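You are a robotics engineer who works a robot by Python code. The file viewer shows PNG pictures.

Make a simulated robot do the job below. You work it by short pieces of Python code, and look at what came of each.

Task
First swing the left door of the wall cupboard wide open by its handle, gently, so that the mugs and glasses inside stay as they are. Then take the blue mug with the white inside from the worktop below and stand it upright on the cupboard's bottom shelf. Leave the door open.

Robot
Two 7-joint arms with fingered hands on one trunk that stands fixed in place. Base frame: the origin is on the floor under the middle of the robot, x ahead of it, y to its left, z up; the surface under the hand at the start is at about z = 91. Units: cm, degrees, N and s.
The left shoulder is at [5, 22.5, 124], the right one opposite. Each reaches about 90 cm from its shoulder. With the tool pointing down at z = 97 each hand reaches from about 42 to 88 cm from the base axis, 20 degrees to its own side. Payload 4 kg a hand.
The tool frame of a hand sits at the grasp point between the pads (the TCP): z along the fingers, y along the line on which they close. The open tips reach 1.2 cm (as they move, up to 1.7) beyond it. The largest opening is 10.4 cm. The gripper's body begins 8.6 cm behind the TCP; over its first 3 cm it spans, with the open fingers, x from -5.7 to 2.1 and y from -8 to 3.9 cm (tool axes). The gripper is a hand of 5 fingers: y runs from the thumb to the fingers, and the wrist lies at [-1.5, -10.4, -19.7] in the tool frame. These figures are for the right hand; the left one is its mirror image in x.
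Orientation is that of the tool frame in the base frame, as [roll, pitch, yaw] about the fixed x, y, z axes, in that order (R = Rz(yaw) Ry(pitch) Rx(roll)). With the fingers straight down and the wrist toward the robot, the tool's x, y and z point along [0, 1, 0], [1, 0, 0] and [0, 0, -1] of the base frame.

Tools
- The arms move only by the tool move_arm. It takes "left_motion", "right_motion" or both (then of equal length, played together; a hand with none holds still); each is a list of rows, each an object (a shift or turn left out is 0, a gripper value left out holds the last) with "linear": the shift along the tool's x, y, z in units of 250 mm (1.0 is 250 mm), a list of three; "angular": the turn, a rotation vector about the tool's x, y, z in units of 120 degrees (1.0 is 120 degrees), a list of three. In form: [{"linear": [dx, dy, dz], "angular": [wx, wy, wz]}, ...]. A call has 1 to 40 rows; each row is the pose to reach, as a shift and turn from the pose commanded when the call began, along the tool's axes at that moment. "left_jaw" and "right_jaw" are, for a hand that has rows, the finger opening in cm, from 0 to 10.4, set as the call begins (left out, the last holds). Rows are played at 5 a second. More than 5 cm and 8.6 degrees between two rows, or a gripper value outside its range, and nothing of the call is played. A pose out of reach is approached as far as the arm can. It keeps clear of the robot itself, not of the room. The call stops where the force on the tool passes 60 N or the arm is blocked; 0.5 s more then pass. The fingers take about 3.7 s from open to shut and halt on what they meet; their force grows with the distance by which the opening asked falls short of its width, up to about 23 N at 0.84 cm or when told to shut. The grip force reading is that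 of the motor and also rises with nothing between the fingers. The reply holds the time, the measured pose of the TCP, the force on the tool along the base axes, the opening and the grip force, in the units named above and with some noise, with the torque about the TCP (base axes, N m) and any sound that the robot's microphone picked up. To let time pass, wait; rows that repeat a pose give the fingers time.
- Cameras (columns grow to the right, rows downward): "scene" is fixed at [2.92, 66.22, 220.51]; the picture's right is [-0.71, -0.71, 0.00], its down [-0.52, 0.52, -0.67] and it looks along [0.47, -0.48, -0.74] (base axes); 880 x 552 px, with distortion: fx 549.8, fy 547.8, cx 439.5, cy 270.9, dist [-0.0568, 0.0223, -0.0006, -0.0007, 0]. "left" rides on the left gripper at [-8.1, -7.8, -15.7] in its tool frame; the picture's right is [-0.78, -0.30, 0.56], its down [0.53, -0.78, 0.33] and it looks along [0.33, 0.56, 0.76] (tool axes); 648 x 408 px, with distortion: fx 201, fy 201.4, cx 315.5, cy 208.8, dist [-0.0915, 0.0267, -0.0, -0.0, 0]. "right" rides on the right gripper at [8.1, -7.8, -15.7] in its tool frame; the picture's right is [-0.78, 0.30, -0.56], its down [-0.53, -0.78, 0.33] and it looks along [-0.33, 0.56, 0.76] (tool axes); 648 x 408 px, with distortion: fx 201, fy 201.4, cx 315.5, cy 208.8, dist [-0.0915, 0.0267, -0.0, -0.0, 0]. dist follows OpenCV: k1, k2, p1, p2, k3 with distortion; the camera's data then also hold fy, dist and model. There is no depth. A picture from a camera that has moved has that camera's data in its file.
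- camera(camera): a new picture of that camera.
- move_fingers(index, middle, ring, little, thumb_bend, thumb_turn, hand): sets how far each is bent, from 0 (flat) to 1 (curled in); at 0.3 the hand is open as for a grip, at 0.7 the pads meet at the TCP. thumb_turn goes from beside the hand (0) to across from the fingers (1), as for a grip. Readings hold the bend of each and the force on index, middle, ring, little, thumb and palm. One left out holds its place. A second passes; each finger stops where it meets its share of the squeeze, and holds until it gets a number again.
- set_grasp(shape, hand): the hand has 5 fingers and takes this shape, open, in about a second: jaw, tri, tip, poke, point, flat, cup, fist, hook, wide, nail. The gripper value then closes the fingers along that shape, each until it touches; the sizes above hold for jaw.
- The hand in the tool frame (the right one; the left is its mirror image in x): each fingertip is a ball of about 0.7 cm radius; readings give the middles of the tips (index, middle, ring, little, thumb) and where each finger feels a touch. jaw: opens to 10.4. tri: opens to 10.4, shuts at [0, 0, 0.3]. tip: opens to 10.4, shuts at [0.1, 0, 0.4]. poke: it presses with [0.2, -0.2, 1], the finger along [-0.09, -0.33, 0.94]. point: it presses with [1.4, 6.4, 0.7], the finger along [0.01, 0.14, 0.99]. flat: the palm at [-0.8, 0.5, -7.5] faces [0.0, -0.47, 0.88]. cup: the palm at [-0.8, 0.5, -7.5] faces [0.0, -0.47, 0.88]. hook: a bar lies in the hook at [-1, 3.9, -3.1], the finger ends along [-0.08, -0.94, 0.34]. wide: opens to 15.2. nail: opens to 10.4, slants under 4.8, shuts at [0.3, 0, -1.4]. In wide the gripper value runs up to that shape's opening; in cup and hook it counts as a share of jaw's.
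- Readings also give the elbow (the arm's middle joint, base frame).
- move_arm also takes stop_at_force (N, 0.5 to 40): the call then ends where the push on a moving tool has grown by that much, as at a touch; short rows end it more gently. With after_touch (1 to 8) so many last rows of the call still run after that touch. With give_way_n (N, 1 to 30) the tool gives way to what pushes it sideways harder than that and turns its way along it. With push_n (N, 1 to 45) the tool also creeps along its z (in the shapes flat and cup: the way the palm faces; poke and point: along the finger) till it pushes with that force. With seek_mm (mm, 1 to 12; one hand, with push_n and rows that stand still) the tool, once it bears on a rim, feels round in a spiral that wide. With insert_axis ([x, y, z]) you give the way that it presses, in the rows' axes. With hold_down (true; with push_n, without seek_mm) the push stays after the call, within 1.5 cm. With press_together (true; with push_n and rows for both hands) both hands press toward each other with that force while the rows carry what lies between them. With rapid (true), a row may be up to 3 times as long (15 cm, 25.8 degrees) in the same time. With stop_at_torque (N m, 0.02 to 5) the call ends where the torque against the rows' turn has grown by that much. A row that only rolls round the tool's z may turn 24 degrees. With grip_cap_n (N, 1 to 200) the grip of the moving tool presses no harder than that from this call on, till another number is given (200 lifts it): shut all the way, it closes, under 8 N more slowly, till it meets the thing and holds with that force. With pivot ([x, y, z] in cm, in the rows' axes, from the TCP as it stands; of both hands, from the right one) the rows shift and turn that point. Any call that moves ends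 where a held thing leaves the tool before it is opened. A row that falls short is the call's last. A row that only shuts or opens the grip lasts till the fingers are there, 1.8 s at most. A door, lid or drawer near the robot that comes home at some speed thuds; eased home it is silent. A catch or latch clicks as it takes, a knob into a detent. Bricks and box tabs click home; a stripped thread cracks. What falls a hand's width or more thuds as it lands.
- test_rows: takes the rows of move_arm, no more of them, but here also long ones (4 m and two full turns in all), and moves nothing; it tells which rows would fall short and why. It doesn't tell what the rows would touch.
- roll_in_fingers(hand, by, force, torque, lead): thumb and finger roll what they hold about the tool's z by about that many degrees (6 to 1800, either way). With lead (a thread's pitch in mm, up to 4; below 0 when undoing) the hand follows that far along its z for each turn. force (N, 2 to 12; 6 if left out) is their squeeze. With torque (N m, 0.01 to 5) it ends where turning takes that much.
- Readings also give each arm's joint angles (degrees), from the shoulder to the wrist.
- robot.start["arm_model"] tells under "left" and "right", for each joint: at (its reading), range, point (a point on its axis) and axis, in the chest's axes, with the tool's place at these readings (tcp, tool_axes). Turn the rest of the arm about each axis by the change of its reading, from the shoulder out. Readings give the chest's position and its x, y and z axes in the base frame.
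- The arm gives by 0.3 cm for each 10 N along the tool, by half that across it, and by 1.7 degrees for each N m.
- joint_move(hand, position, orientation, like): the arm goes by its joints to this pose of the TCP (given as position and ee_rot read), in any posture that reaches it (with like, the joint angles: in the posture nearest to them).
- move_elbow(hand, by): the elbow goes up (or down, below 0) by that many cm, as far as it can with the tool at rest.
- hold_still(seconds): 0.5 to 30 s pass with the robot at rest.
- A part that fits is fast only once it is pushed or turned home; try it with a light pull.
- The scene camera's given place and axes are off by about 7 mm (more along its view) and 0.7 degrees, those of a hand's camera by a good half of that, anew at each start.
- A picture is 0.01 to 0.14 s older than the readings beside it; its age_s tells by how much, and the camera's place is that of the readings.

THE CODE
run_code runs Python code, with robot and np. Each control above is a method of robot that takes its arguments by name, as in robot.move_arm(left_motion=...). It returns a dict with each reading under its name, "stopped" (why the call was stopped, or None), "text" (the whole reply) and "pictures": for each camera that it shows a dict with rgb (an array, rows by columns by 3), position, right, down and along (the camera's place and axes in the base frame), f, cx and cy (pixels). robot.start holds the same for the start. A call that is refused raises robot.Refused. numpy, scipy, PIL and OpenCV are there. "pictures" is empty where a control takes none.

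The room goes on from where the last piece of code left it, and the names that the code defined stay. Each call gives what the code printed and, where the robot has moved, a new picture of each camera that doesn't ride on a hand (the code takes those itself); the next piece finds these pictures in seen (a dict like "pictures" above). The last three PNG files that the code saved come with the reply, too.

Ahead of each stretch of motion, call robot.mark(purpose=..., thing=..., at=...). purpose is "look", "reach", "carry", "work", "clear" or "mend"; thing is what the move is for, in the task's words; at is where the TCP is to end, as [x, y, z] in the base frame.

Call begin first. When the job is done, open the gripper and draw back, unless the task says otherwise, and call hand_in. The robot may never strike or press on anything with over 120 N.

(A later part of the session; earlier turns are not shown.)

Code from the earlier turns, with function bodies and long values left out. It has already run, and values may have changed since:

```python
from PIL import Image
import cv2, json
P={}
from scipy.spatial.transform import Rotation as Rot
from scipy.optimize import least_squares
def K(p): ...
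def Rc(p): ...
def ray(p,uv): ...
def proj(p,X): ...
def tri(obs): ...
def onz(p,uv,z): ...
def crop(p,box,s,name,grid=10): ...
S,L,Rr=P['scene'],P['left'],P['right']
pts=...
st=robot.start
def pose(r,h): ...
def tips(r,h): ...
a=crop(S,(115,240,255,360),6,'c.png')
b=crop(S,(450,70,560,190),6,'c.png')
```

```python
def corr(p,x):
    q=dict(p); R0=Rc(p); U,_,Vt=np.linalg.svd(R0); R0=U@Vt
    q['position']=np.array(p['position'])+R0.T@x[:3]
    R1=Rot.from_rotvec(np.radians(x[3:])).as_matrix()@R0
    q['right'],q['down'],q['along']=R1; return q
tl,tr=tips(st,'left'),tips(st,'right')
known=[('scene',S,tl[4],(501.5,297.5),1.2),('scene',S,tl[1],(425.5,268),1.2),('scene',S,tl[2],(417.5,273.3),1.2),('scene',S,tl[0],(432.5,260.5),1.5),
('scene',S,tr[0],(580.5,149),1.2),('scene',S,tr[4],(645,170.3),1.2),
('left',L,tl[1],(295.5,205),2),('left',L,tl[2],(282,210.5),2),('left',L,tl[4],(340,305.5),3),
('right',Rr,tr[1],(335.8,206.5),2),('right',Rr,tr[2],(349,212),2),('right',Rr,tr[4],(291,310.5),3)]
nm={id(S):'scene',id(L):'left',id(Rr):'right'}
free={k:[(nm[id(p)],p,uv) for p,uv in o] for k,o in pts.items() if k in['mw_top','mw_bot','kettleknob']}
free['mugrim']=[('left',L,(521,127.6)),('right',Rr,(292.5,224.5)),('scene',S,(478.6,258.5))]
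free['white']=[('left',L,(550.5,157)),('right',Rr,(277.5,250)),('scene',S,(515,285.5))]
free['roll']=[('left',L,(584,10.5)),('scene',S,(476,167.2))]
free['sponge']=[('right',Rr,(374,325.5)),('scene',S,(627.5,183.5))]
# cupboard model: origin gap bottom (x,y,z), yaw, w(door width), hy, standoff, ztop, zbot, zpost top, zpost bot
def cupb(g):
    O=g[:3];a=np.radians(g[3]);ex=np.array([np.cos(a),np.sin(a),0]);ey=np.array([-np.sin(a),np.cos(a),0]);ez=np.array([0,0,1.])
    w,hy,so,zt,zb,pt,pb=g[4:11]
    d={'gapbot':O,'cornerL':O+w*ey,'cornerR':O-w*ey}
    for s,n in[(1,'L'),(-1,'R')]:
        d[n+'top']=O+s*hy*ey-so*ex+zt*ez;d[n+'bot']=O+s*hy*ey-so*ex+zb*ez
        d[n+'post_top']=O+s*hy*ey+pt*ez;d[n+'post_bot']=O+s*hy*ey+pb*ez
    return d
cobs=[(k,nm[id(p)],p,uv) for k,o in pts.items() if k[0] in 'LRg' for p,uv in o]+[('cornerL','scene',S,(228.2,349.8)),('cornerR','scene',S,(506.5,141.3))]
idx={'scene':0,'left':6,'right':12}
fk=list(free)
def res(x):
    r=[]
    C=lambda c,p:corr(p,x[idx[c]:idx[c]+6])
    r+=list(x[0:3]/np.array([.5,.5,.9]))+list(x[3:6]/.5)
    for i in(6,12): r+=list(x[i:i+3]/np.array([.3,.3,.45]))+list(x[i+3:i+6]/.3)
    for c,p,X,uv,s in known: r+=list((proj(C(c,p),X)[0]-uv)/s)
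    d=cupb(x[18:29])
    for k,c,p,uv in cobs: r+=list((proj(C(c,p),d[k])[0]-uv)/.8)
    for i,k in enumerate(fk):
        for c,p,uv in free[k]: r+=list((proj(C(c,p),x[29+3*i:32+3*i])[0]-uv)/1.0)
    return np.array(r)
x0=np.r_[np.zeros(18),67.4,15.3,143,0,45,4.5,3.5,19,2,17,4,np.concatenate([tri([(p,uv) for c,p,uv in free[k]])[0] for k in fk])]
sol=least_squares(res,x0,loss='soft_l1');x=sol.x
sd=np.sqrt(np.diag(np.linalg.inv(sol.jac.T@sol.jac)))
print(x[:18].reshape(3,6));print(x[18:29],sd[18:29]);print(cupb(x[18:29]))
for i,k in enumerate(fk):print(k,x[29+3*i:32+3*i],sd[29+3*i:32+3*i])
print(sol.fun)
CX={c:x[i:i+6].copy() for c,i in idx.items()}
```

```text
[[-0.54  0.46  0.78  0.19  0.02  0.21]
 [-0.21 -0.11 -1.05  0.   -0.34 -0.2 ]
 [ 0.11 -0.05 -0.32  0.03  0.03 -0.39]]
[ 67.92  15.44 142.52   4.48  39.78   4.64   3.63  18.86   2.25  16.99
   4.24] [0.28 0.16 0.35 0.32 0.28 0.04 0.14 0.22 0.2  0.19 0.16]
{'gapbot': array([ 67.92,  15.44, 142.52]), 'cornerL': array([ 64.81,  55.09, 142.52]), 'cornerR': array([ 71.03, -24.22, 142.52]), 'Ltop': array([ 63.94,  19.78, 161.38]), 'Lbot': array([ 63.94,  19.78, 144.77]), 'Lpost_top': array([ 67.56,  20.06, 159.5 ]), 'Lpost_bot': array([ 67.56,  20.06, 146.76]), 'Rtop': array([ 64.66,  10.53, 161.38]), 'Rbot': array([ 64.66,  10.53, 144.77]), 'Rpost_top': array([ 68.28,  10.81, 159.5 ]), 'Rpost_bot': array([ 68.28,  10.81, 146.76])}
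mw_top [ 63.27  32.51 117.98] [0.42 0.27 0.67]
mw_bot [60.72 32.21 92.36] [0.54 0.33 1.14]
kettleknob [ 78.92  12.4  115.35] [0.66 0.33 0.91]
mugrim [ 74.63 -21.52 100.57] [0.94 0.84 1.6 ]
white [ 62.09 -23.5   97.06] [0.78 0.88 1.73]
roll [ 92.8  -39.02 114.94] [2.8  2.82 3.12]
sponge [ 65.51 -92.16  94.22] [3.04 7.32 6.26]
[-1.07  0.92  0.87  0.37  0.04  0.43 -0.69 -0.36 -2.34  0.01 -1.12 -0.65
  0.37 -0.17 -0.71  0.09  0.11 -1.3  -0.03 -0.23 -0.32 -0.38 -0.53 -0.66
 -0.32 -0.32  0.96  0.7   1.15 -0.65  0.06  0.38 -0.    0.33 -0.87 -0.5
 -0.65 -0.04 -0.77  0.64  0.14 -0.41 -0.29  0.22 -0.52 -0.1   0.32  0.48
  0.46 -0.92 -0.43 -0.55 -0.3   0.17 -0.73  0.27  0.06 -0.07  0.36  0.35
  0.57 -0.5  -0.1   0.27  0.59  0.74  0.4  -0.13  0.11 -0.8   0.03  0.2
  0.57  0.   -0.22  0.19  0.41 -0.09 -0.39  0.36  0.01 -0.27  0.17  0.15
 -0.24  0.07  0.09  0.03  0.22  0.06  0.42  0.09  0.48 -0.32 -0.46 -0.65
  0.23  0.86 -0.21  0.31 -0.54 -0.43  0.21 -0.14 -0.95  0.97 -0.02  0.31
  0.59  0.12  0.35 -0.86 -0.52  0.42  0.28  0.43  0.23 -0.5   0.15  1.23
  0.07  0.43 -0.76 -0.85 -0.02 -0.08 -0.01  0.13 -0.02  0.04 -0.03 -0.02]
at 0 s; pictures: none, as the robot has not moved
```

```python
AM=st['arm_model'];CH=np.array([0,0,124.])
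def fk_(h,q):
    m=AM[h];R=np.eye(3);t=np.zeros(3);P_=[]
    for i in range(7):
        a=np.array(m['axis'][i]);a=a/np.linalg.norm(a);p=np.array(m['point'][i])
        P_.append(R@p+t+CH)
        Ri=Rot.from_rotvec(a*np.radians(q[i]-m['at'][i])).as_matrix()
        t=R@(p-Ri@p)+t;R=R@Ri
    T=Rot.from_matrix(np.array(m['tool_axes']).T).as_matrix()
    return R@np.array(m['tcp'])+t+CH,R@T,np.array(P_)
def ik(h,p,R,q0,elb=None,we=.02,wq=.001):
    lo,hi=np.array(AM[h]['range']).T
    def f(q):
        pp,RR,J=fk_(h,q)
        r=[pp-p,Rot.from_matrix(RR@R.T).as_rotvec()*40,wq*(q-q0)]
        if elb is not None:r.append(we*(J[3]-elb))
        return np.concatenate(r)
    s=least_squares(f,np.clip(q0,lo+.1,hi-.1),bounds=(lo,hi))
    return s.x,np.linalg.norm(s.fun[:6])
def Rside(h,yaw,up=0,roll=0):
    B=np.array([[0,0,-1],[0,1,0],[1,0,0]]).T if h=='left' else np.array([[0,0,1],[0,-1,0],[1,0,0]]).T
    return Rot.from_euler('z',yaw,degrees=True).as_matrix()@Rot.from_euler('y',-up,degrees=True).as_matrix()@Rot.from_euler('x',roll,degrees=True).as_matrix()@B
def Rz(a): return Rot.from_euler('z',a,degrees=True).as_matrix()
def eul(R): return Rot.from_matrix(R).as_euler('xyz',degrees=True)
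YAW=4.48;EX=Rz(YAW)[:,0];EY=Rz(YAW)[:,1]
BAR=np.array([63.94,19.78,154.3]);HINGE=np.array([64.81,55.09,154.3])+.9*EX
q=np.array([60,10,0,90,0,-50,0.])
best=[]
rng=np.random.default_rng(0)
lo,hi=np.array(AM['left']['range']).T
for i in range(12):
    qq,e=ik('left',BAR,Rside('left',-10,8),rng.uniform(lo,hi),elb=np.array([33,33,120]))
    if e<.1: print(qq,e,fk_('left',qq)[2][3])
```

```text
[ 84.92  15.62 -32.78  99.15 164.    96.02 -53.3 ] 0.0020588107741141524 [ 39.02  30.89 122.67]
[ 113.74   34.83  -75.87   99.15 -164.     96.02  -19.04] 0.00654322002558057 [ 32.11  40.9  136.46]
[-66.   145.1  103.77  99.17  16.2  -95.97 161.2 ] 0.0015596035049118009 [ 32.04  40.93 136.57]
[ 113.74   34.83  -75.87   99.15 -164.     96.02  -19.04] 0.0058843553470042925 [ 32.11  40.9  136.46]
[ -66.    145.11  103.77   99.15 -163.8    95.96  -18.81] 0.0013422061625137016 [ 32.05  40.93 136.57]
[ 113.74   34.83  -75.87   99.15 -164.     96.02  -19.04] 0.005988403211351896 [ 32.11  40.9  136.46]
[ 113.74   34.83  -75.87   99.15 -164.     96.02  -19.04] 0.005625040022643266 [ 32.11  40.9  136.47]
[ -66.    145.11  103.77   99.15 -163.8    95.96  -18.81] 0.0016691419262957103 [ 32.05  40.93 136.57]
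[ 84.91  15.61 -32.78  99.15 164.    96.02 -53.3 ] 0.002092984486663001 [ 39.02  30.89 122.67]
[ 86.13  17.37 -35.04  99.17 -13.99 -96.61 128.87] 0.0022776698925936535 [ 38.78  31.86 123.36]
[ 86.59  17.98 -35.87  99.17 -13.26 -96.8  129.65] 0.002120977626381747 [ 38.69  32.2  123.62]
at 0 s; pictures: none, as the robot has not moved
```

```python
def bar_at(th): return HINGE+Rz(-th)@(BAR-HINGE)
for y0,k,up in[(-10,1,10),(-15,.6,10),(-15,.6,20),(-10,.7,20),(0,1,20)]:
    print('---',y0,k,up)
    q=np.array([86,17,-35,99,-14,-96,129.])
    for th in range(0,101,20):
        p=bar_at(th);R=Rside('left',y0-k*th,up)
        w=p+R@np.array([1.5,-10.4,-19.7]);sh=np.array([5,22.5,124])
        q,e=ik('left',p,R,q,elb=(w+sh)/2+np.array([0,10,-25]))
        print(th,p,q.round(0),round(e,2),fk_('left',q)[2][3],w)
def rows_for(h,p0,R0,poses):
    return [{'linear':list(R0.T@(p-p0)/25),'angular':list(Rot.from_matrix(R0.T@R).as_rotvec(degrees=True)/120)} for p,R in poses]
def interp(p0,R0,p1,R1,n,ease=False):
    rv=Rot.from_matrix(R0.T@R1).as_rotvec();o=[]
    for i in range(1,n+1):
        s=i/n
        if ease:s=s*s*(3-2*s)
        o.append((p0+(p1-p0)*s,R0@Rot.from_rotvec(rv*s).as_matrix()))
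    return o
p0,R0=pose(st,'left');R1=Rside('left',-10,15)
t=robot.test_rows(left_motion=rows_for('left',p0,R0,interp(p0,R0,BAR-8*R1[:,2],R1,20)))
print(t)
```

```text
--- -10 1 10
0 [ 63.94  19.78 154.3 ] [ 79.   6. -22. 100. -27. -90. 117.] 0.0 [ 39.59  25.24 118.97] [ 43.28  12.86 149.4 ]
20 [ 51.95  22.52 154.3 ] [  80.   26.  -16.  124.   12. -101.  120.] 0.01 [ 36.61  37.19 120.21] [ 30.17  23.08 149.4 ]
40 [ 41.61  29.19 154.3 ] [ 72.  57.   3. 128.  62. -83. 126.] 0.01 [ 23.66  51.89 119.89] [ 21.34  37.17 149.4 ]
60 [ 34.18  39.   154.3 ] [ 45.  68.  36. 111. 104. -75. 100.] 0.0 [ 14.87  55.3  116.52] [ 17.86  53.43 149.4 ]
80 [ 30.56  50.76 154.3 ] [ 54.  73.  29.  77. 130. -92.  75.] 0.0 [ 13.54  56.27 120.01] [ 20.16  69.9  149.4 ]
100 [ 31.17  63.04 154.3 ] [ 128.   76.  -71.   30.  164. -115.   51.] 4.1 [ 12.89  55.94 130.97] [ 27.94  84.59 149.4 ]
--- -15 0.6 10
0 [ 63.94  19.78 154.3 ] [ 78.   8. -21. 102. -20. -89. 117.] 0.0 [ 39.4   26.91 118.87] [ 42.76  14.69 149.4 ]
20 [ 51.95  22.52 154.3 ] [  80.   24.  -17.  124.    7. -103.  119.] 0.01 [ 37.14  36.   120.31] [ 30.17  21.94 149.4 ]
40 [ 41.61  29.19 154.3 ] [ 79.  54.  -4. 132.  50. -94. 131.] 0.01 [ 25.53  50.85 122.  ] [ 20.19  33.16 149.4 ]
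60 [ 34.18  39.   154.3 ] [ 45.  70.  39. 122.  84. -79. 114.] 0.0 [ 13.71  55.82 117.44] [ 14.06  47.33 149.4 ]
80 [ 30.56  50.76 154.3 ] [ 29.  73.  57.  96. 108. -82.  87.] 0.0 [ 10.1   56.49 117.09] [ 12.6   63.09 149.4 ]
100 [ 31.17  63.04 154.3 ] [ 81.  80.   6.  52. 119. -98.  60.] 0.01 [ 11.04  57.02 125.08] [ 16.17  78.84 149.4 ]
--- -15 0.6 20
0 [ 63.94  19.78 154.3 ] [ 73.   8. -21. 103. -27. -79. 125.] 0.0 [ 38.85  26.63 115.85] [ 43.86  14.39 146.15]
20 [ 51.95  22.52 154.3 ] [ 73.  22. -15. 126.  -1. -93. 124.] 0.01 [ 36.94  34.85 116.5 ] [ 31.19  21.42 146.15]
40 [ 41.61  29.19 154.3 ] [ 70.  51.   1. 136.  40. -89. 136.] 0.01 [ 26.6   49.55 118.41] [ 21.08  32.44 146.15]
60 [ 34.18  39.   154.3 ] [ 37.  65.  45. 127.  78. -71. 121.] 0.0 [ 14.18  54.88 114.18] [ 14.77  46.44 146.15]
80 [ 30.56  50.76 154.3 ] [ 23.  68.  63. 102. 107. -74.  93.] 0.0 [ 10.25  55.64 113.84] [ 13.12  62.07 146.15]
100 [ 31.17  63.04 154.3 ] [ 49.  78.  36.  61. 123. -89.  68.] 0.01 [ 10.78  56.95 121.06] [ 16.47  77.74 146.15]
--- -10 0.7 20
0 [ 63.94  19.78 154.3 ] [ 74.   5. -22. 101. -34. -81. 125.] 0.0 [ 39.03  25.11 116.  ] [ 44.41  12.66 146.15]
20 [ 51.95  22.52 154.3 ] [ 74.  19. -16. 126.  -6. -95. 122.] 0.01 [ 37.4  33.6 116.5] [ 31.27  20.34 146.15]
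40 [ 41.61  29.19 154.3 ] [ 71.  50.   0. 137.  39. -90. 136.] 0.01 [ 26.88  49.36 118.58] [ 21.03  32.08 146.15]
60 [ 34.18  39.   154.3 ] [ 37.  65.  45. 126.  80. -71. 120.] 0.0 [ 14.21  54.84 114.09] [ 14.91  46.78 146.15]
80 [ 30.56  50.76 154.3 ] [ 24.  68.  61. 100. 110. -74.  91.] 0.0 [ 10.52  55.66 114.05] [ 13.74  62.97 146.15]
100 [ 31.17  63.04 154.3 ] [ 60.  78.  25.  56. 126. -93.  66.] 0.01 [ 11.52  56.91 122.32] [ 17.8   78.96 146.15]
--- 0 1 20
0 [ 63.94  19.78 154.3 ] [ 75.   1. -23.  96. -47. -83. 126.] 0.0 [ 39.24  22.28 116.46] [ 45.94   9.38 146.15]
20 [ 51.95  22.52 154.3 ] [ 74.  16. -17. 126. -13. -97. 120.] 0.01 [ 37.93  31.87 116.44] [ 31.48  18.9  146.15]
40 [ 41.61  29.19 154.3 ] [ 70.  51.   2. 136.  41. -88. 136.] 0.01 [ 26.4   49.66 118.21] [ 21.14  32.8  146.15]
60 [ 34.18  39.   154.3 ] [ 36.  64.  45. 122.  89. -68. 114.] 0.0 [ 14.43  54.61 113.54] [ 16.18  49.39 146.15]
80 [ 30.56  50.76 154.3 ] [ 33.  69.  51.  90. 123. -79.  85.] 0.0 [ 12.07  55.74 115.36] [ 17.19  66.68 146.15]
100 [ 31.17  63.04 154.3 ] [ 107.   72.  -17.   29.  132. -113.   62.] 0.03 [ 15.29  55.63 129.08] [ 24.05  82.58 146.15]
{'stopped': None, 'text': 'every row is in reach\nleft fingertips at the last pose, as now bent (base frame): [[57.4, 26.7, 152.9], [57.9, 26.7, 151.2], [58.0, 26.8, 149.5], [56.5, 26.8, 147.6], [55.4, 15.2, 152.3]]', 'every row is in reach': '', 'left fingertips at the last pose, as now bent (base frame)': [[57.4, 26.7, 152.9], [57.9, 26.7, 151.2], [58.0, 26.8, 149.5], [56.5, 26.8, 147.6], [55.4, 15.2, 152.3]], 'pictures': {}}
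at 0 s; pictures: scene
```

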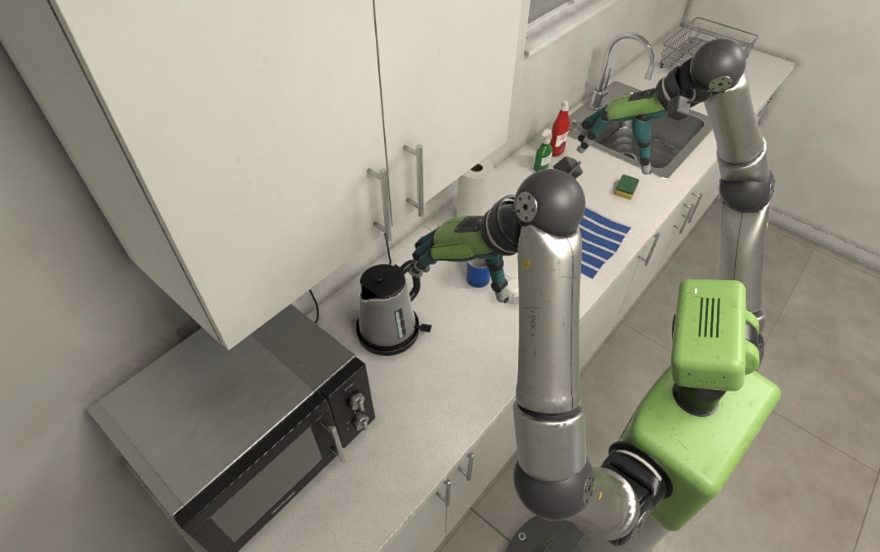

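```python
sh=np.array([5,22.5,124])
for y0,k,up in[(15,1,15),(12,.92,15)]:
    print('---',y0,k,up)
    q=np.array([86,17,-35,99,-14,-96,129.])
    for th in list(range(0,81,16))+[90,96,100]:
        p=bar_at(th);R=Rside('left',y0-k*th,up)
        w=p+R@np.array([1.5,-10.4,-19.7])
        q,e=ik('left',p,R,q,elb=(w+sh)/2+np.array([0,10,-25]))
        print(th,p,q.round(0),round(e,2),fk_('left',q)[2][3],w)
RG=Rside('left',13,15)
PRE=BAR-10*Rz(10)[:,0]
qpre,e=ik('left',PRE,RG,np.array([75,1,-23,96,-47,-83,126.]),elb=np.array([38,27,117]));print(qpre,e)
q0=np.array(st['left_joint angles'])
for s in np.linspace(0,1,11):
    p,R,J=fk_('left',q0+(qpre-q0)*s);print(round(s,1),p,'fing',p+R@[0,7,1],'cam',p+R@[-8.1,-7.8,-15.7],'wr',J[5],'el',J[3])
```

```text
--- 15 1 15
0 [ 63.94  19.78 154.3 ] [ 79.  -5. -24.  85. -62. -90. 124.] 0.0 [ 39.48  18.51 119.05] [ 48.63   4.91 147.75]
16 [ 54.26  21.64 154.3 ] [ 76.   3. -22. 115. -42. -99. 109.] 0.01 [ 39.38  23.5  117.18] [ 35.44  11.56 147.75]
32 [ 45.46  26.09 154.3 ] [  82.   25.  -16.  133.   -2. -113.  118.] 0.01 [ 36.78  37.04 121.2 ] [ 24.59  21.6  147.75]
48 [ 38.23  32.8  154.3 ] [ 73.  60.   4. 136.  49. -94. 135.] 0.01 [ 22.01  53.01 121.03] [ 16.93  34.23 147.75]
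64 [ 33.13  41.24 154.3 ] [ 35.  69.  49. 123.  83. -76. 115.] 0.0 [ 12.62  55.64 115.47] [ 13.05  48.48 147.75]
80 [ 30.56  50.76 154.3 ] [ 26.  71.  59.  97. 110. -78.  89.] 0.0 [ 10.26  56.13 115.59] [ 13.25  63.26 147.75]
90 [ 30.33  56.93 154.3 ] [ 37.  75.  47.  76. 121. -87.  75.] 0.0 [ 10.57  56.74 118.95] [ 15.46  72.24 147.75]
96 [ 30.71  60.62 154.3 ] [ 61.  78.  24.  59. 126. -95.  66.] 0.01 [ 11.46  56.93 122.49] [ 17.52  77.4  147.75]
100 [ 31.17  63.04 154.3 ] [  90.   78.   -4.   45.  126. -102.   60.] 0.01 [ 12.49  56.69 126.02] [ 19.19  80.71 147.75]
--- 12 0.92 15
0 [ 63.94  19.78 154.3 ] [ 78.  -4. -24.  88. -59. -90. 123.] 0.0 [ 39.5   19.16 118.73] [ 47.87   5.73 147.75]
16 [ 54.26  21.64 154.3 ] [ 76.   4. -21. 115. -39. -99. 110.] 0.01 [ 39.36  24.11 117.23] [ 35.14  12.13 147.75]
32 [ 45.46  26.09 154.3 ] [  81.   26.  -16.  133.   -1. -113.  118.] 0.01 [ 36.67  37.29 121.21] [ 24.56  21.76 147.75]
48 [ 38.23  32.8  154.3 ] [ 74.  60.   3. 137.  48. -95. 136.] 0.01 [ 22.21  52.92 121.23] [ 16.92  33.92 147.75]
64 [ 33.13  41.24 154.3 ] [ 36.  69.  49. 124.  81. -77. 117.] 0.0 [ 12.59  55.7  115.66] [ 12.8   47.74 147.75]
80 [ 30.56  50.76 154.3 ] [ 24.  71.  62. 100. 107. -77.  91.] 0.0 [  9.95  56.11 115.35] [ 12.54  62.21 147.75]
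90 [ 30.33  56.93 154.3 ] [ 32.  75.  53.  79. 118. -85.  76.] 0.0 [ 10.07  56.72 118.29] [ 14.38  71.11 147.75]
96 [ 30.71  60.62 154.3 ] [ 51.  78.  34.  64. 123. -92.  68.] 0.01 [ 10.74  56.99 121.44] [ 16.19  76.27 147.75]
100 [ 31.17  63.04 154.3 ] [ 77.  79.   9.  51. 124. -98.  62.] 0.01 [ 11.62  56.93 124.45] [ 17.69  79.6  147.75]
[  83.03    3.6   -36.86  104.13  -52.93 -110.92  117.17] 0.0026480976283273154
0.0 [ 36.51  28.18 162.12] fing [ 43.36  29.63 161.12] cam [ 30.55  18.63 177.81] wr [ 25.98  27.49 181.84] el [ 11.4   38.76 154.4 ]
0.1 [ 42.53  26.46 159.88] fing [ 49.05  29.19 159.6 ] cam [ 37.55  13.99 173.76] wr [ 31.24  21.29 178.48] el [ 15.91  37.21 153.9 ]
0.2 [ 47.97  24.18 158.1 ] fing [ 54.05  27.67 158.99] cam [ 42.97   9.73 169.9 ] wr [ 35.21  15.66 174.38] el [ 20.37  35.65 152.64]
0.3 [ 52.65  21.2  156.8 ] fing [ 58.18  25.02 159.  ] cam [ 46.75   5.67 166.64] wr [ 37.87  10.75 169.93] el [ 24.64  34.09 150.63]
0.4 [ 56.33  17.68 155.96] fing [ 61.15  21.61 159.33] cam [ 48.86   1.89 164.21] wr [ 39.34   6.71 165.53] el [ 28.59  32.53 147.92]
0.5 [ 58.75  14.08 155.6 ] fing [ 62.7   18.18 159.8 ] cam [ 49.34  -1.23 162.66] wr [ 39.85   3.65 161.44] el [ 32.1   30.99 144.55]
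0.6 [ 59.83  11.13 155.7 ] fing [ 62.8   15.65 160.25] cam [ 48.43  -3.17 161.89] wr [ 39.7    1.64 157.86] el [ 35.07  29.46 140.62]
0.7 [ 59.68   9.62 156.09] fing [ 61.66  14.85 160.42] cam [ 46.51  -3.39 161.59] wr [ 39.21   0.68 154.83] el [ 37.41  27.94 136.22]
0.8 [ 58.54  10.2  156.4 ] fing [ 59.61  16.25 159.89] cam [ 44.07  -1.64 161.24] wr [ 38.68   0.76 152.26] el [ 39.03  26.44 131.46]
0.9 [ 56.66  13.1  156.03] fing [ 56.88  19.86 158.09] cam [ 41.52   1.89 160.24] wr [ 38.33   1.8  149.98] el [ 39.89  24.97 126.46]
1.0 [ 54.09  18.04 154.3 ] fing [ 53.46  25.08 154.56] cam [ 39.03   6.56 158.06] wr [ 38.26   3.68 147.74] el [ 39.94  23.51 121.35]
at 0 s; pictures: none, as the robot has not moved
```

```python
CMD={h:pose(st,h) for h in['left','right']}
LAST=[st]
def show(r,h):
    print('t',r['clock'],'stopped',r['stopped'])
    for k in['position','ee_rot','wrist_force','wrist_torque','width','gripper_force','finger forces','joint angles','elbow']: print(' ',k,r.get(h+'_'+k))
    extra=[l for l in r['text'].split('\n') if not l.startswith(('left_','right_','chest','clock'))]
    print(' ',extra)
def smooth(n,a=.25):
    t=(np.arange(n)+.5)/n;v=np.minimum(1,np.minimum(t,1-t)/a);return np.cumsum(v)/v.sum()
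def seg(p0,R0,p1,R1,n):
    rv=Rot.from_matrix(R0.T@R1).as_rotvec()
    return [(p0+(p1-p0)*s,R0@Rot.from_rotvec(rv*s).as_matrix()) for s in smooth(n)]
def test(h,poses): return robot.test_rows(**{h+'_motion':rows_for(h,*CMD[h],poses)})['text']
def go(h,poses,jaw=None,**kw):
    a={h+'_motion':rows_for(h,*CMD[h],poses)}
    if jaw is not None:a[h+'_jaw']=jaw
    r=robot.move_arm(**a,**kw);LAST[0]=r
    pm,Rm=pose(r,h)
    if r['stopped'] or 'give_way_n' in kw or 'push_n' in kw or np.linalg.norm(pm-poses[-1][0])>.8: CMD[h]=(pm,Rm)
    else: CMD[h]=poses[-1]
    show(r,h);print('  err',pm-poses[-1][0],np.degrees(Rot.from_matrix(Rm@poses[-1][1].T).as_rotvec()))
    return r
def cam(c):
    p=robot.camera(camera=c)['pictures'][c];return p
def big(p,name,s=2):
    im=Image.fromarray(p['rgb']);im.resize((im.width*s,im.height*s),Image.LANCZOS).save(name)
RG=Rside('left',YAW,17)
PRE=BAR-9*EX
poses=seg(*CMD['left'],PRE,RG,24)
for p,R in poses[::3]: print(p,'wr',p+R@[1.5,-10.4,-19.7],'cam',p+R@[-8.1,-7.8,-15.7])
tx=test('left',poses);print(tx)
if tx.startswith('every row'):
    robot.mark(purpose='reach',thing='handle of the left cupboard door',at=list(BAR))
    r=go('left',poses,jaw=5.0)
    L1=cam('left');big(L1,'left.png')
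```

```text
[ 36.72  28.25 162.06] wr [ 26.06  27.62 181.67] cam [ 30.66  18.77 177.76]
[ 38.    27.61 161.52] wr [ 25.25  27.77 179.85] cam [ 30.81  18.98 177.23]
[ 40.71  26.24 160.37] wr [ 23.95  27.21 175.08] cam [ 31.    19.14 175.47]
[ 43.77  24.71 159.07] wr [ 23.63  25.11 168.69] cam [ 31.29  18.66 172.51]
[ 46.82  23.17 157.77] wr [ 24.94  21.52 161.88] cam [ 32.04  17.35 168.75]
[ 49.88  21.64 156.47] wr [ 28.13  16.72 155.38] cam [ 33.54  15.19 164.5 ]
[ 52.85  20.14 155.2 ] wr [ 33.    11.31 150.04] cam [ 35.93  12.34 160.3 ]
[ 54.63  19.25 154.44] wr [ 36.68   7.92 147.52] cam [ 37.84  10.34 157.89]
left hand would fall short: row 22, 23, 24 (row 22: joint 6, 7 at its end (1 is at the shoulder); short by 0.5 cm and 3.0 degrees; another posture of the arm reaches the last pose)
left fingertips at the last pose, as now bent (base frame): [[54.5, 24.8, 154.9], [55.1, 24.9, 153.3], [55.2, 25.0, 151.6], [53.9, 24.6, 149.6], [55.5, 13.1, 154.3]]
at 0 s; pictures: scene
```

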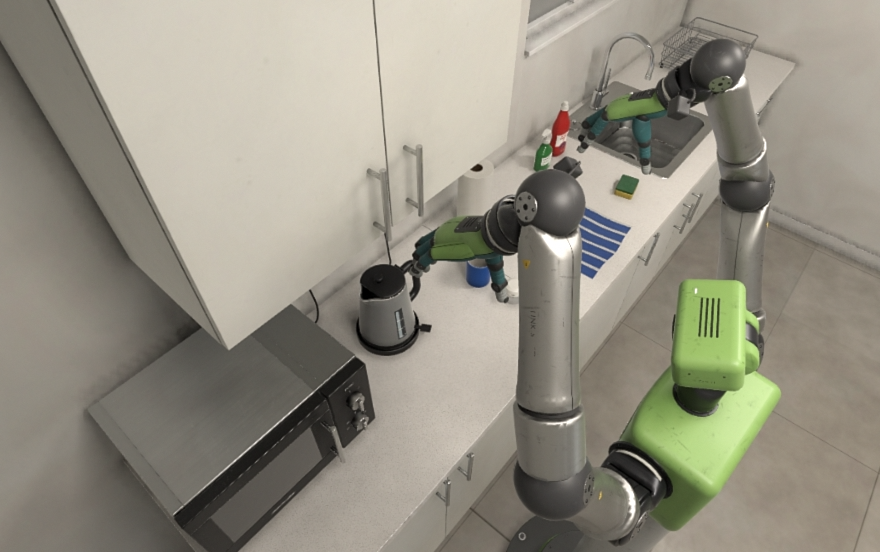

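```python
def handpts(h,p,R,w=7.4):
    s=-1 if h=='left' else 1
    A=np.array([[2.4,w,1.1],[-5.8,w,-1],[0,-w+.6,1.1],[-3,w,1],[8.1,-7.8,-15.7],[-1.5,-10.4,-19.7],[2.4,4,-9],[-5.8,4,-9]])*[s,1,1]
    return p+A@R.T
rp=handpts('right',*CMD['right'])
for pre,yaw,up in[((52,22,154),-10,17),((50,24,154),-15,17),((52,24,154),-20,17),((50,26,153),-20,17),((54,23,154),-15,17),((48,24,154),-5,17)]:
    R=Rside('left',yaw,up);pre=np.array(pre,float)
    w=pre+R@np.array([1.5,-10.4,-19.7])
    qp,e=ik('left',pre,R,np.array([75,10,-23,110,-20,-90,120.]),elb=(w+sh)/2+np.array([0,8,-25]))
    mx=0;md=99;mn=99
    for s in np.linspace(0,1,21):
        p,RR,J=fk_('left',q0+(qp-q0)*s);H=handpts('left',p,RR)
        mx=max(mx,H[:,0].max());md=min(md,np.linalg.norm(H[:,None]-rp[None],axis=2).min());mn=min(mn,p[1])
    print(pre,yaw,qp.round(0),round(e,2),'elb',fk_('left',qp)[2][3],'maxx',round(mx,1),'dR',round(md,1),'miny',round(mn,1))
# minimal-motion simulation of the straight path
def sim(h,q,poses,pr=1):
    for i,(p,R) in enumerate(poses):
        q,e=ik(h,p,R,np.array(q,float),wq=.01)
        if i%pr==0 or i==len(poses)-1:
            J=fk_(h,q)[2];print(i,p,q.round(0),round(e,2),'el',J[3].round(0),'wr',J[5].round(0))
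    return q
sim('left',q0,poses,3);
```

```text
[ 52.  22. 154.] -10 [ 74.   5. -17. 123. -31. -99. 108.] 0.01 elb [ 39.07  24.86 116.05] maxx 62.6 dR 3.5 miny 3.3
[ 50.  24. 154.] -15 [  75.   13.  -15.  128.  -19. -103.  111.] 0.01 elb [ 38.6   29.6  116.94] maxx 61.3 dR 6.4 miny 6.3
[ 52.  24. 154.] -20 [ 74.  16. -14. 126. -10. -98. 115.] 0.01 elb [ 38.    31.61 116.43] maxx 62.1 dR 7.6 miny 6.9
[ 50.  26. 153.] -20 [  72.   20.  -12.  130.   -6. -100.  115.] 0.01 elb [ 37.02  34.29 115.94] maxx 61.4 dR 9.1 miny 8.7
[ 54.  23. 154.] -15 [ 73.  10. -16. 121. -21. -96. 112.] 0.01 elb [ 38.63  28.13 115.85] maxx 63.3 dR 5.4 miny 5.1
[ 48.  24. 154.] -5 [  75.    5.  -17.  128.  -36. -105.  103.] 0.01 elb [ 39.27  24.95 117.  ] maxx 61.1 dR 4.4 miny 4.4
0 [ 36.72  28.25 162.06] [ 169.   31. -110.   57.  112. -115.   32.] 0.0 el [ 11.  39. 154.] wr [ 26.  28. 182.]
3 [ 38.    27.61 161.52] [ 170.   35. -109.   65.  111. -109.   42.] 0.0 el [ 11.  41. 153.] wr [ 25.  28. 180.]
6 [ 40.71  26.24 160.37] [ 170.   42. -107.   80.  103.  -97.   64.] 0.0 el [ 10.  45. 151.] wr [ 24.  27. 175.]
9 [ 43.77  24.71 159.07] [ 170.   48. -107.   96.   91.  -86.   90.] 0.0 el [ 10.  47. 148.] wr [ 24.  25. 169.]
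12 [ 46.82  23.17 157.77] [ 168.   49. -110.  109.   74.  -82.  121.] 0.0 el [ 11.  48. 148.] wr [ 25.  21. 162.]
15 [ 49.88  21.64 156.47] [ 163.   44. -113.  116.   55.  -88.  152.] 0.0 el [ 14.  46. 149.] wr [ 28.  17. 155.]
18 [ 52.85  20.14 155.2 ] [ 144.   38. -104.  115.   36. -106.  172.] 0.01 el [ 22.  42. 147.] wr [ 33.  11. 150.]
21 [ 54.63  19.25 154.44] [ 127.   34.  -91.  110.   17. -115.  172.] 1.47 el [ 29.  40. 142.] wr [ 37.   9. 148.]
23 [ 54.97  19.08 154.3 ] [ 125.   33.  -89.  108.   14. -115.  172.] 2.18 el [ 30.  40. 141.] wr [ 38.   9. 148.]
at 0 s; pictures: none, as the robot has not moved
```

```python
for pre,yaw,up in[((46,27,153),-15,20),((47,28,154),-20,20),((48,27,153),-15,20)]:
    R=Rside('left',yaw,up);pre=np.array(pre,float)
    w=pre+R@np.array([1.5,-10.4,-19.7])
    qp,e=ik('left',pre,R,np.array([75,10,-23,110,-20,-90,120.]),elb=(w+sh)/2+np.array([0,10,-25]))
    mx=0;md=99;mn=99
    for s in np.linspace(0,1,21):
        p,RR,J=fk_('left',q0+(qp-q0)*s);H=handpts('left',p,RR)
        mx=max(mx,H[:,0].max());md=min(md,np.linalg.norm(H[:,None]-rp[None],axis=2).min());mn=min(mn,p[1])
    print(pre,yaw,qp.round(0),round(e,2),'elb',fk_('left',qp)[2][3],'maxx',round(mx,1),'dR',round(md,1),'miny',round(mn,1))
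RG=Rside('left',0,18)
q=sim('left',qp,seg(pre,R,BAR,RG,10),5)
arc=[(bar_at(th),Rside('left',0-.85*th,18)) for th in np.arange(2,99,2)]
sim('left',q,arc,4);
```

```text
[ 46.  27. 153.] -15 [  74.   24.  -15.  135.  -10. -107.  118.] 0.01 elb [ 36.5  36.3 117.2] maxx 60.5 dR 9.9 miny 11.1
[ 47.  28. 154.] -20 [  75.   30.  -12.  133.    1. -102.  123.] 0.01 elb [ 34.97  39.57 117.74] maxx 60.7 dR 12.6 miny 12.7
[ 48.  27. 153.] -15 [  73.   23.  -15.  133.  -11. -103.  119.] 0.01 elb [ 36.52  35.74 116.24] maxx 61.6 dR 9.6 miny 10.5
0 [ 48.42  26.81 153.03] [  73.   23.  -15.  132.  -12. -102.  119.] 0.0 el [ 37.  36. 116.] wr [ 28.  21. 145.]
5 [ 58.07  22.44 153.82] [ 77.  16. -29. 112. -29. -96. 127.] 0.0 el [ 38.  31. 118.] wr [ 39.  14. 146.]
9 [ 63.94  19.78 154.3 ] [ 81.  11. -34.  96. -36. -93. 133.] 0.0 el [ 39.  28. 120.] wr [ 46.   9. 147.]
0 [ 62.71  19.86 154.3 ] [ 80.  11. -33. 100. -34. -93. 131.] 0.0 el [ 39.  28. 120.] wr [ 44.  10. 147.]
4 [ 57.82  20.62 154.3 ] [ 78.  14. -29. 112. -27. -96. 126.] 0.0 el [ 39.  30. 119.] wr [ 38.  13. 147.]
8 [ 53.09  22.06 154.3 ] [  77.   17.  -22.  122.  -17. -100.  121.] 0.0 el [ 38.  32. 118.] wr [ 33.  17. 147.]
12 [ 48.61  24.14 154.3 ] [  76.   19.  -13.  130.   -5. -103.  117.] 0.0 el [ 38.  34. 118.] wr [ 28.  21. 147.]
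16 [ 44.46  26.82 154.3 ] [  76.   21.   -2.  135.    9. -106.  113.] 0.0 el [ 37.  35. 118.] wr [ 23.  27. 147.]
20 [ 40.72  30.05 154.3 ] [  77.   23.   12.  137.   24. -110.  108.] 0.0 el [ 37.  36. 119.] wr [ 20.  32. 147.]
24 [ 37.47  33.77 154.3 ] [  80.   24.   25.  134.   39. -115.  104.] 0.0 el [ 36.  38. 120.] wr [ 17.  38. 147.]
28 [ 34.77  37.91 154.3 ] [  80.   30.   34.  128.   54. -115.  104.] 0.0 el [ 35.  41. 120.] wr [ 15.  45. 147.]
32 [ 32.67  42.38 154.3 ] [  80.   36.   41.  119.   65. -115.  101.] 0.0 el [ 33.  44. 121.] wr [ 14.  52. 147.]
36 [ 31.21  47.11 154.3 ] [  80.   41.   46.  107.   74. -115.   97.] 0.0 el [ 30.  46. 121.] wr [ 14.  59. 147.]
40 [ 30.43  51.99 154.3 ] [  81.   46.   47.   93.   80. -115.   91.] 0.0 el [ 28.  49. 122.] wr [ 14.  66. 147.]
44 [ 30.33  56.93 154.3 ] [  83.   53.   45.   77.   86. -115.   84.] 0.0 el [ 25.  51. 123.] wr [ 16.  72. 147.]
48 [ 30.92  61.83 154.3 ] [  90.   60.   35.   55.   91. -115.   73.] 0.01 el [ 21.  54. 126.] wr [ 18.  79. 147.]
at 0 s; pictures: none, as the robot has not moved
```

```python
import io,contextlib
RG=Rside('left',-3,18);PRE=BAR-10*EX+np.array([0,1.0,0])
full=seg(*CMD['left'],PRE,RG,24)
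w=PRE+RG@np.array([1.5,-10.4,-19.7])
for dy in(12,20):
  qp,e=ik('left',PRE,RG,np.array([75,10,-23,110,-20,-90,120.]),elb=(w+sh)/2+np.array([0,dy,-25]));print(qp,e,fk_('left',qp)[2][3])
  for k in(10,13,15,17):
    with contextlib.redirect_stdout(io.StringIO()): qa=sim('left',q0,full[:k])
    T=[];mx=0
    for s in np.linspace(0,1,7):
        p,RR,J=fk_('left',qa+(qp-qa)*s);T.append(p.round(0));mx=max(mx,handpts('left',p,RR,4.5)[:,0].max())
    print(k,qa.round(0),'maxx',round(mx,1),np.array(T).tolist())
print(test('left',full))
```

```text
[ 75.82   5.   -25.41 115.64 -40.09 -99.51 114.99] 0.005595014195192778 [ 39.32  24.71 117.2 ]
10 [ 170.   50. -107.   95.   94.  -85.   88.] maxx 56.1 [[43.0, 25.0, 159.0], [49.0, 19.0, 159.0], [52.0, 12.0, 160.0], [53.0, 6.0, 160.0], [52.0, 5.0, 161.0], [53.0, 10.0, 160.0], [54.0, 20.0, 154.0]]
13 [ 168.   52. -110.  109.   77.  -79.  118.] maxx 56.1 [[46.0, 24.0, 158.0], [49.0, 16.0, 159.0], [50.0, 9.0, 160.0], [50.0, 4.0, 162.0], [49.0, 4.0, 163.0], [51.0, 10.0, 161.0], [54.0, 20.0, 154.0]]
15 [ 166.   51. -111.  116.   63.  -80.  139.] maxx 56.1 [[48.0, 23.0, 157.0], [50.0, 14.0, 159.0], [49.0, 7.0, 160.0], [48.0, 3.0, 162.0], [48.0, 4.0, 163.0], [50.0, 10.0, 161.0], [54.0, 20.0, 154.0]]
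17 [ 161.   47. -113.  119.   51.  -85.  160.] maxx 56.1 [[50.0, 22.0, 156.0], [50.0, 12.0, 158.0], [49.0, 5.0, 160.0], [47.0, 2.0, 161.0], [47.0, 3.0, 163.0], [50.0, 10.0, 161.0], [54.0, 20.0, 154.0]]
[  82.87   16.68  -36.17  115.65  -28.99 -107.66  127.12] 0.0075802078929135715 [ 38.81  31.42 121.41]
10 [ 170.   50. -107.   95.   94.  -85.   88.] maxx 57.1 [[43.0, 25.0, 159.0], [49.0, 21.0, 158.0], [52.0, 17.0, 158.0], [54.0, 12.0, 159.0], [54.0, 11.0, 159.0], [54.0, 13.0, 158.0], [54.0, 20.0, 154.0]]
13 [ 168.   52. -110.  109.   77.  -79.  118.] maxx 56.1 [[46.0, 24.0, 158.0], [49.0, 19.0, 159.0], [51.0, 14.0, 159.0], [52.0, 10.0, 160.0], [52.0, 9.0, 160.0], [53.0, 13.0, 159.0], [54.0, 20.0, 154.0]]
15 [ 166.   51. -111.  116.   63.  -80.  139.] maxx 56.1 [[48.0, 23.0, 157.0], [50.0, 17.0, 158.0], [51.0, 12.0, 159.0], [50.0, 9.0, 160.0], [51.0, 9.0, 161.0], [52.0, 13.0, 159.0], [54.0, 20.0, 154.0]]
17 [ 161.   47. -113.  119.   51.  -85.  160.] maxx 56.1 [[50.0, 22.0, 156.0], [51.0, 15.0, 158.0], [50.0, 10.0, 159.0], [50.0, 7.0, 160.0], [50.0, 8.0, 160.0], [51.0, 13.0, 159.0], [54.0, 20.0, 154.0]]
every row is in reach
left fingertips at the last pose, as now bent (base frame): [[54.3, 25.7, 154.9], [54.9, 25.8, 153.3], [55.0, 25.9, 151.6], [53.7, 25.6, 149.6], [53.8, 14.0, 154.3]]
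at 0 s; pictures: scene
```

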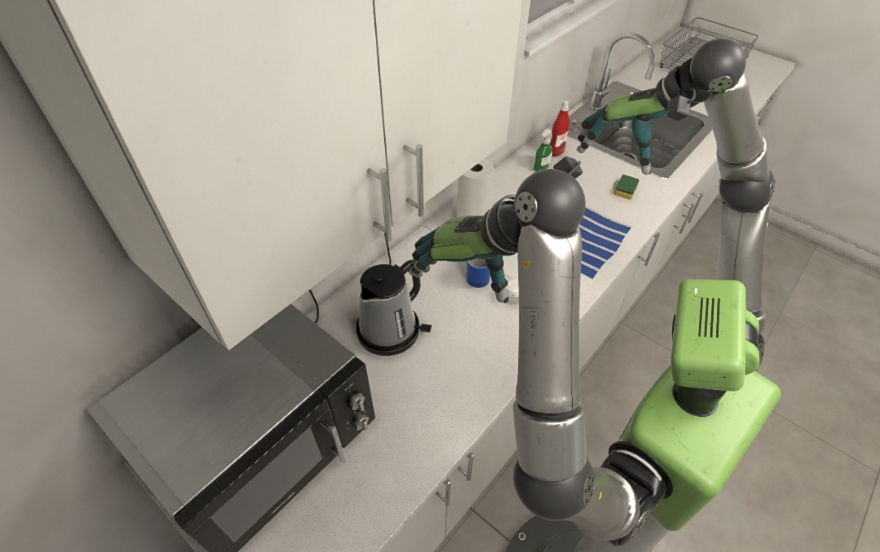

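```python
robot.mark(purpose='reach',thing='handle of the left cupboard door',at=[float(v) for v in BAR])
r=go('left',full,jaw=4.5)
L1=cam('left');big(L1,'left.png');R1_=cam('right');big(R1_,'right.png');r1=r
```

```text
t 5.2 stopped None
  position [53.76, 19.81, 154.23]
  ee_rot [0.1, 72.1, -2.9]
  wrist_force [0.1, 0.2, 0.2]
  wrist_torque [0.04, 0.01, 0.03]
  width 4.49
  gripper_force 0.1
  finger forces [0.1, 0.0, 0.0, 0.0, 0.1, 0.1]
  joint angles [122.3, 37.5, -84.4, 115.8, 13.7, -114.0, 172.5]
  elbow [29.29, 42.23, 139.76]
  ["left joints allow a turn about the tool's z of: [150.0, 0.0]"]
  err [-0.21 -0.19 -0.07] [0.04 0.1  0.  ]
at 5 s; pictures: scene, left.png, right.png
```

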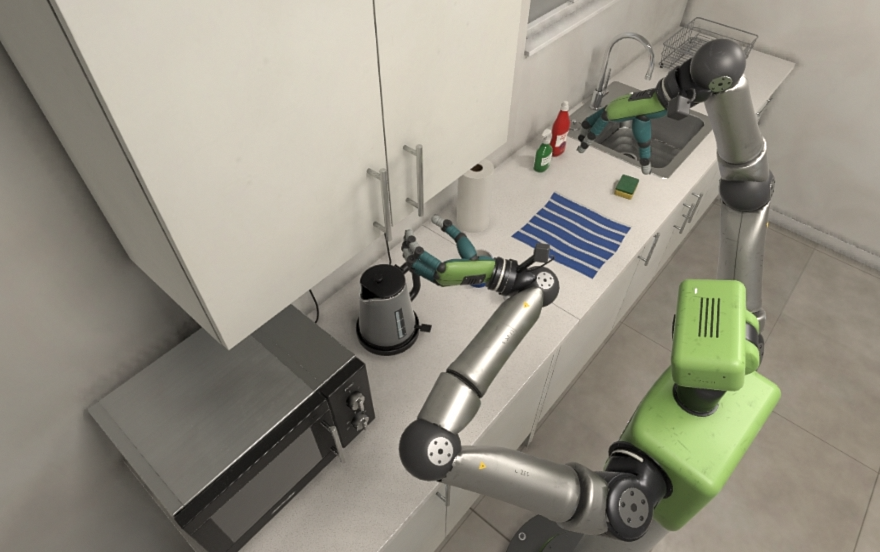

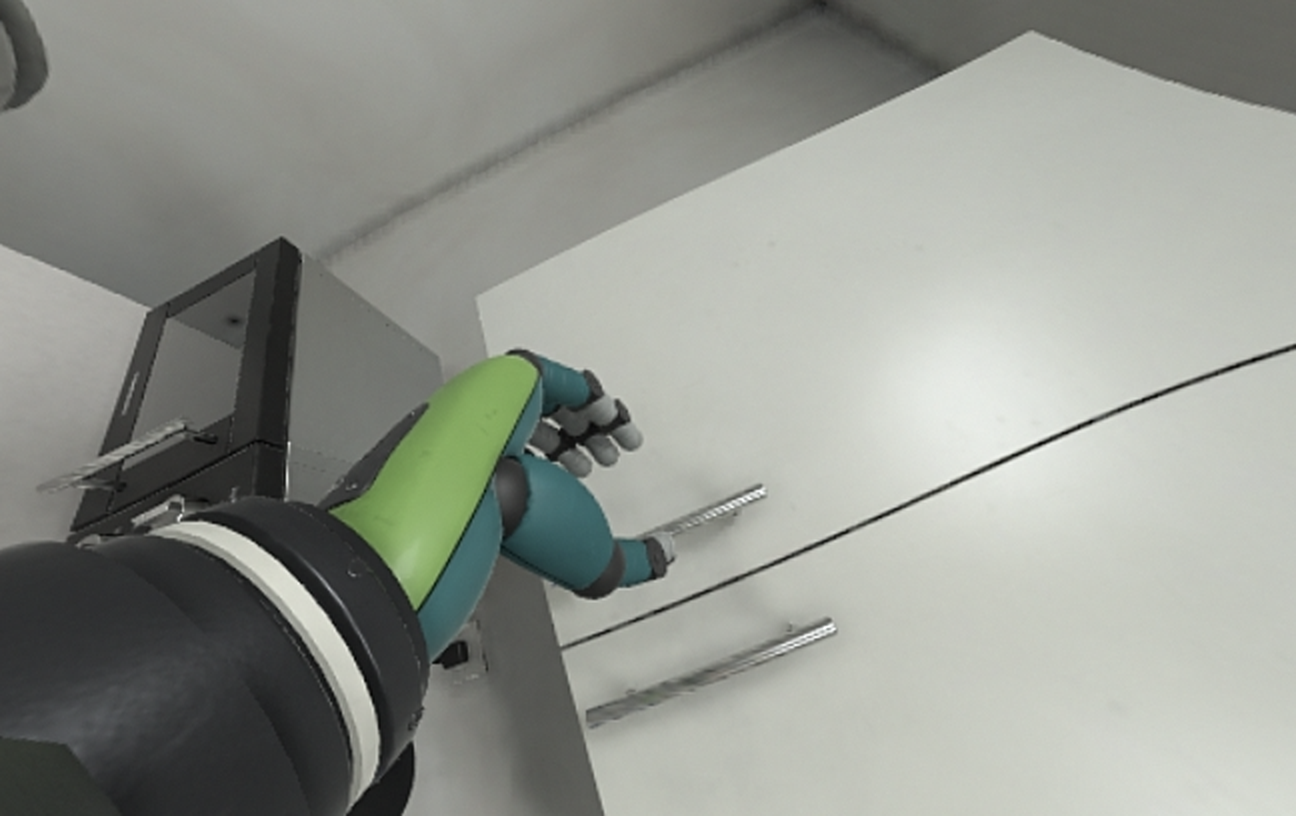

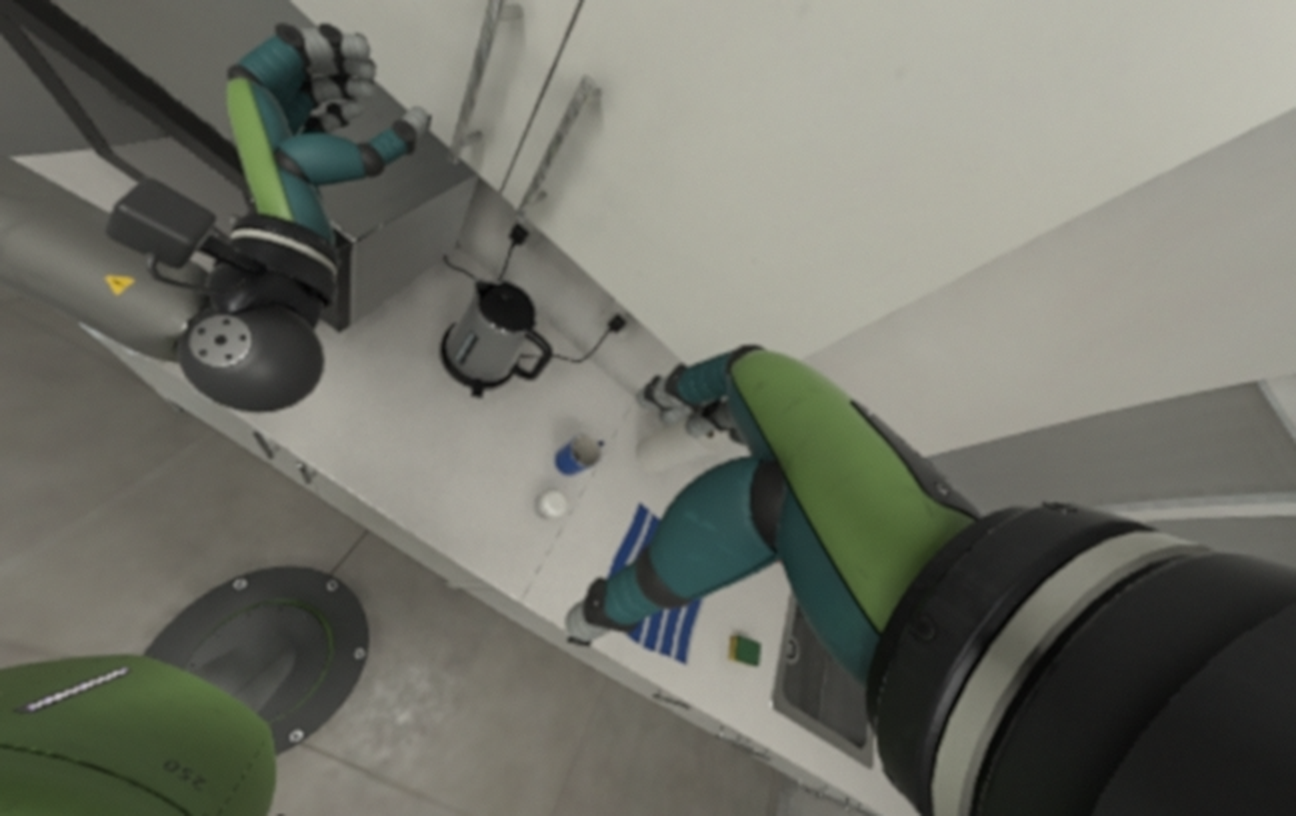

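```python
S1=seen['scene']
d=cupb(x[18:29])
for k in['Ltop','Rtop','Rbot','gapbot','cornerL']: print(k,proj(corr(L1,CX['left']),d[k]))
t1=tips(r1,'left');print(proj(corr(S1,CX['scene']),t1),proj(corr(R1_,CX['right']),t1),proj(corr(L1,CX['left']),t1))
crop(L1,(225,135,435,375),5,'a.png')
a=crop(S1,(390,200,470,270),8,'b.png');b=crop(R1_,(145,5,225,75),8,'b.png');Image.fromarray(np.hstack([a,b])).save('b.png')
def door_clear(J,th):
    # least distance of the arm's centre lines from the door slab
    u=Rz(-th)@(-EY);n=Rz(-th)@EX;m=99
    for a,b in[(J[1],J[3]),(J[3],J[5])]:
        for s in np.linspace(0,1,12):
            p=a+(b-a)*s;v=p-HINGE
            du=max(0,v@u-39.8,-v@u);dz=max(0,142.5-p[2]);m=min(m,np.linalg.norm([du,dz,v@n]))
    return m
def simswing(q,y0,k,up):
    q=np.array(q,float)
    for p,R in seg(*CMD['left'],BAR,Rside('left',y0,up),6): q,e=ik('left',p,R,q,wq=.01)
    for th in np.arange(0,99,2):
        q,e=ik('left',bar_at(th),Rside('left',y0-k*th,up),q,wq=.01)
        if th%8==0: J=fk_('left',q)[2];print(th,q.round(0),round(e,2),J[3].round(0),round(door_clear(J,th),1))
simswing(r1['left_joint angles'],-3,.82,18)
```

```text
Ltop [[382.19 245.05]]
Rtop [[416.14 311.56]]
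Rbot [[296.9  357.56]]
gapbot [[282.75 323.26]]
cornerL [[239.73 147.8 ]]
[[409.98 233.63]
 [408.52 238.73]
 [408.17 245.27]
 [410.17 255.27]
 [435.79 220.36]] [[178.88  23.63]
 [182.39  35.23]
 [182.4   44.99]
 [177.01  54.48]
 [208.05  59.11]] [[316.2  218.76]
 [304.18 227.64]
 [291.18 233.52]
 [273.78 235.61]
 [329.38 272.76]]
0 [ 115.   32.  -84.   98.    6. -101.  172.] 0.0 [ 33.  39. 137.] 24.2
8 [ 116.   40.  -81.  110.   11. -100.  171.] 0.0 [ 30.  43. 137.] 24.1
16 [117.  48. -76. 121.  16. -98. 171.] 0.0 [ 27.  47. 136.] 24.0
24 [118.  57. -71. 129.  24. -92. 169.] 0.0 [ 23.  51. 134.] 23.8
32 [118.  69. -66. 134.  34. -82. 167.] 0.0 [ 17.  54. 132.] 23.7
40 [119.  81. -62. 136.  46. -69. 162.] 0.0 [ 11.  57. 128.] 23.6
48 [121.  94. -61. 135.  61. -54. 152.] 0.0 [  4.  58. 124.] 23.4
56 [122. 104. -62. 129.  82. -43. 133.] 0.01 [ -1.  57. 121.] 23.3
64 [127. 108. -66. 121. 107. -42. 108.] 0.01 [ -3.  56. 119.] 23.1
72 [133. 109. -72. 110. 125. -48.  88.] 0.0 [ -2.  56. 118.] 23.0
80 [137. 107. -75.  97. 137. -58.  75.] 0.0 [ -1.  57. 118.] 22.8
88 [138. 102. -78.  81. 146. -70.  65.] 0.0 [  1.  57. 120.] 22.0
96 [138.  94. -79.  61. 152. -83.  57.] 0.0 [  4.  58. 124.] 19.5
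at 5 s; pictures: a.png, b.png
```

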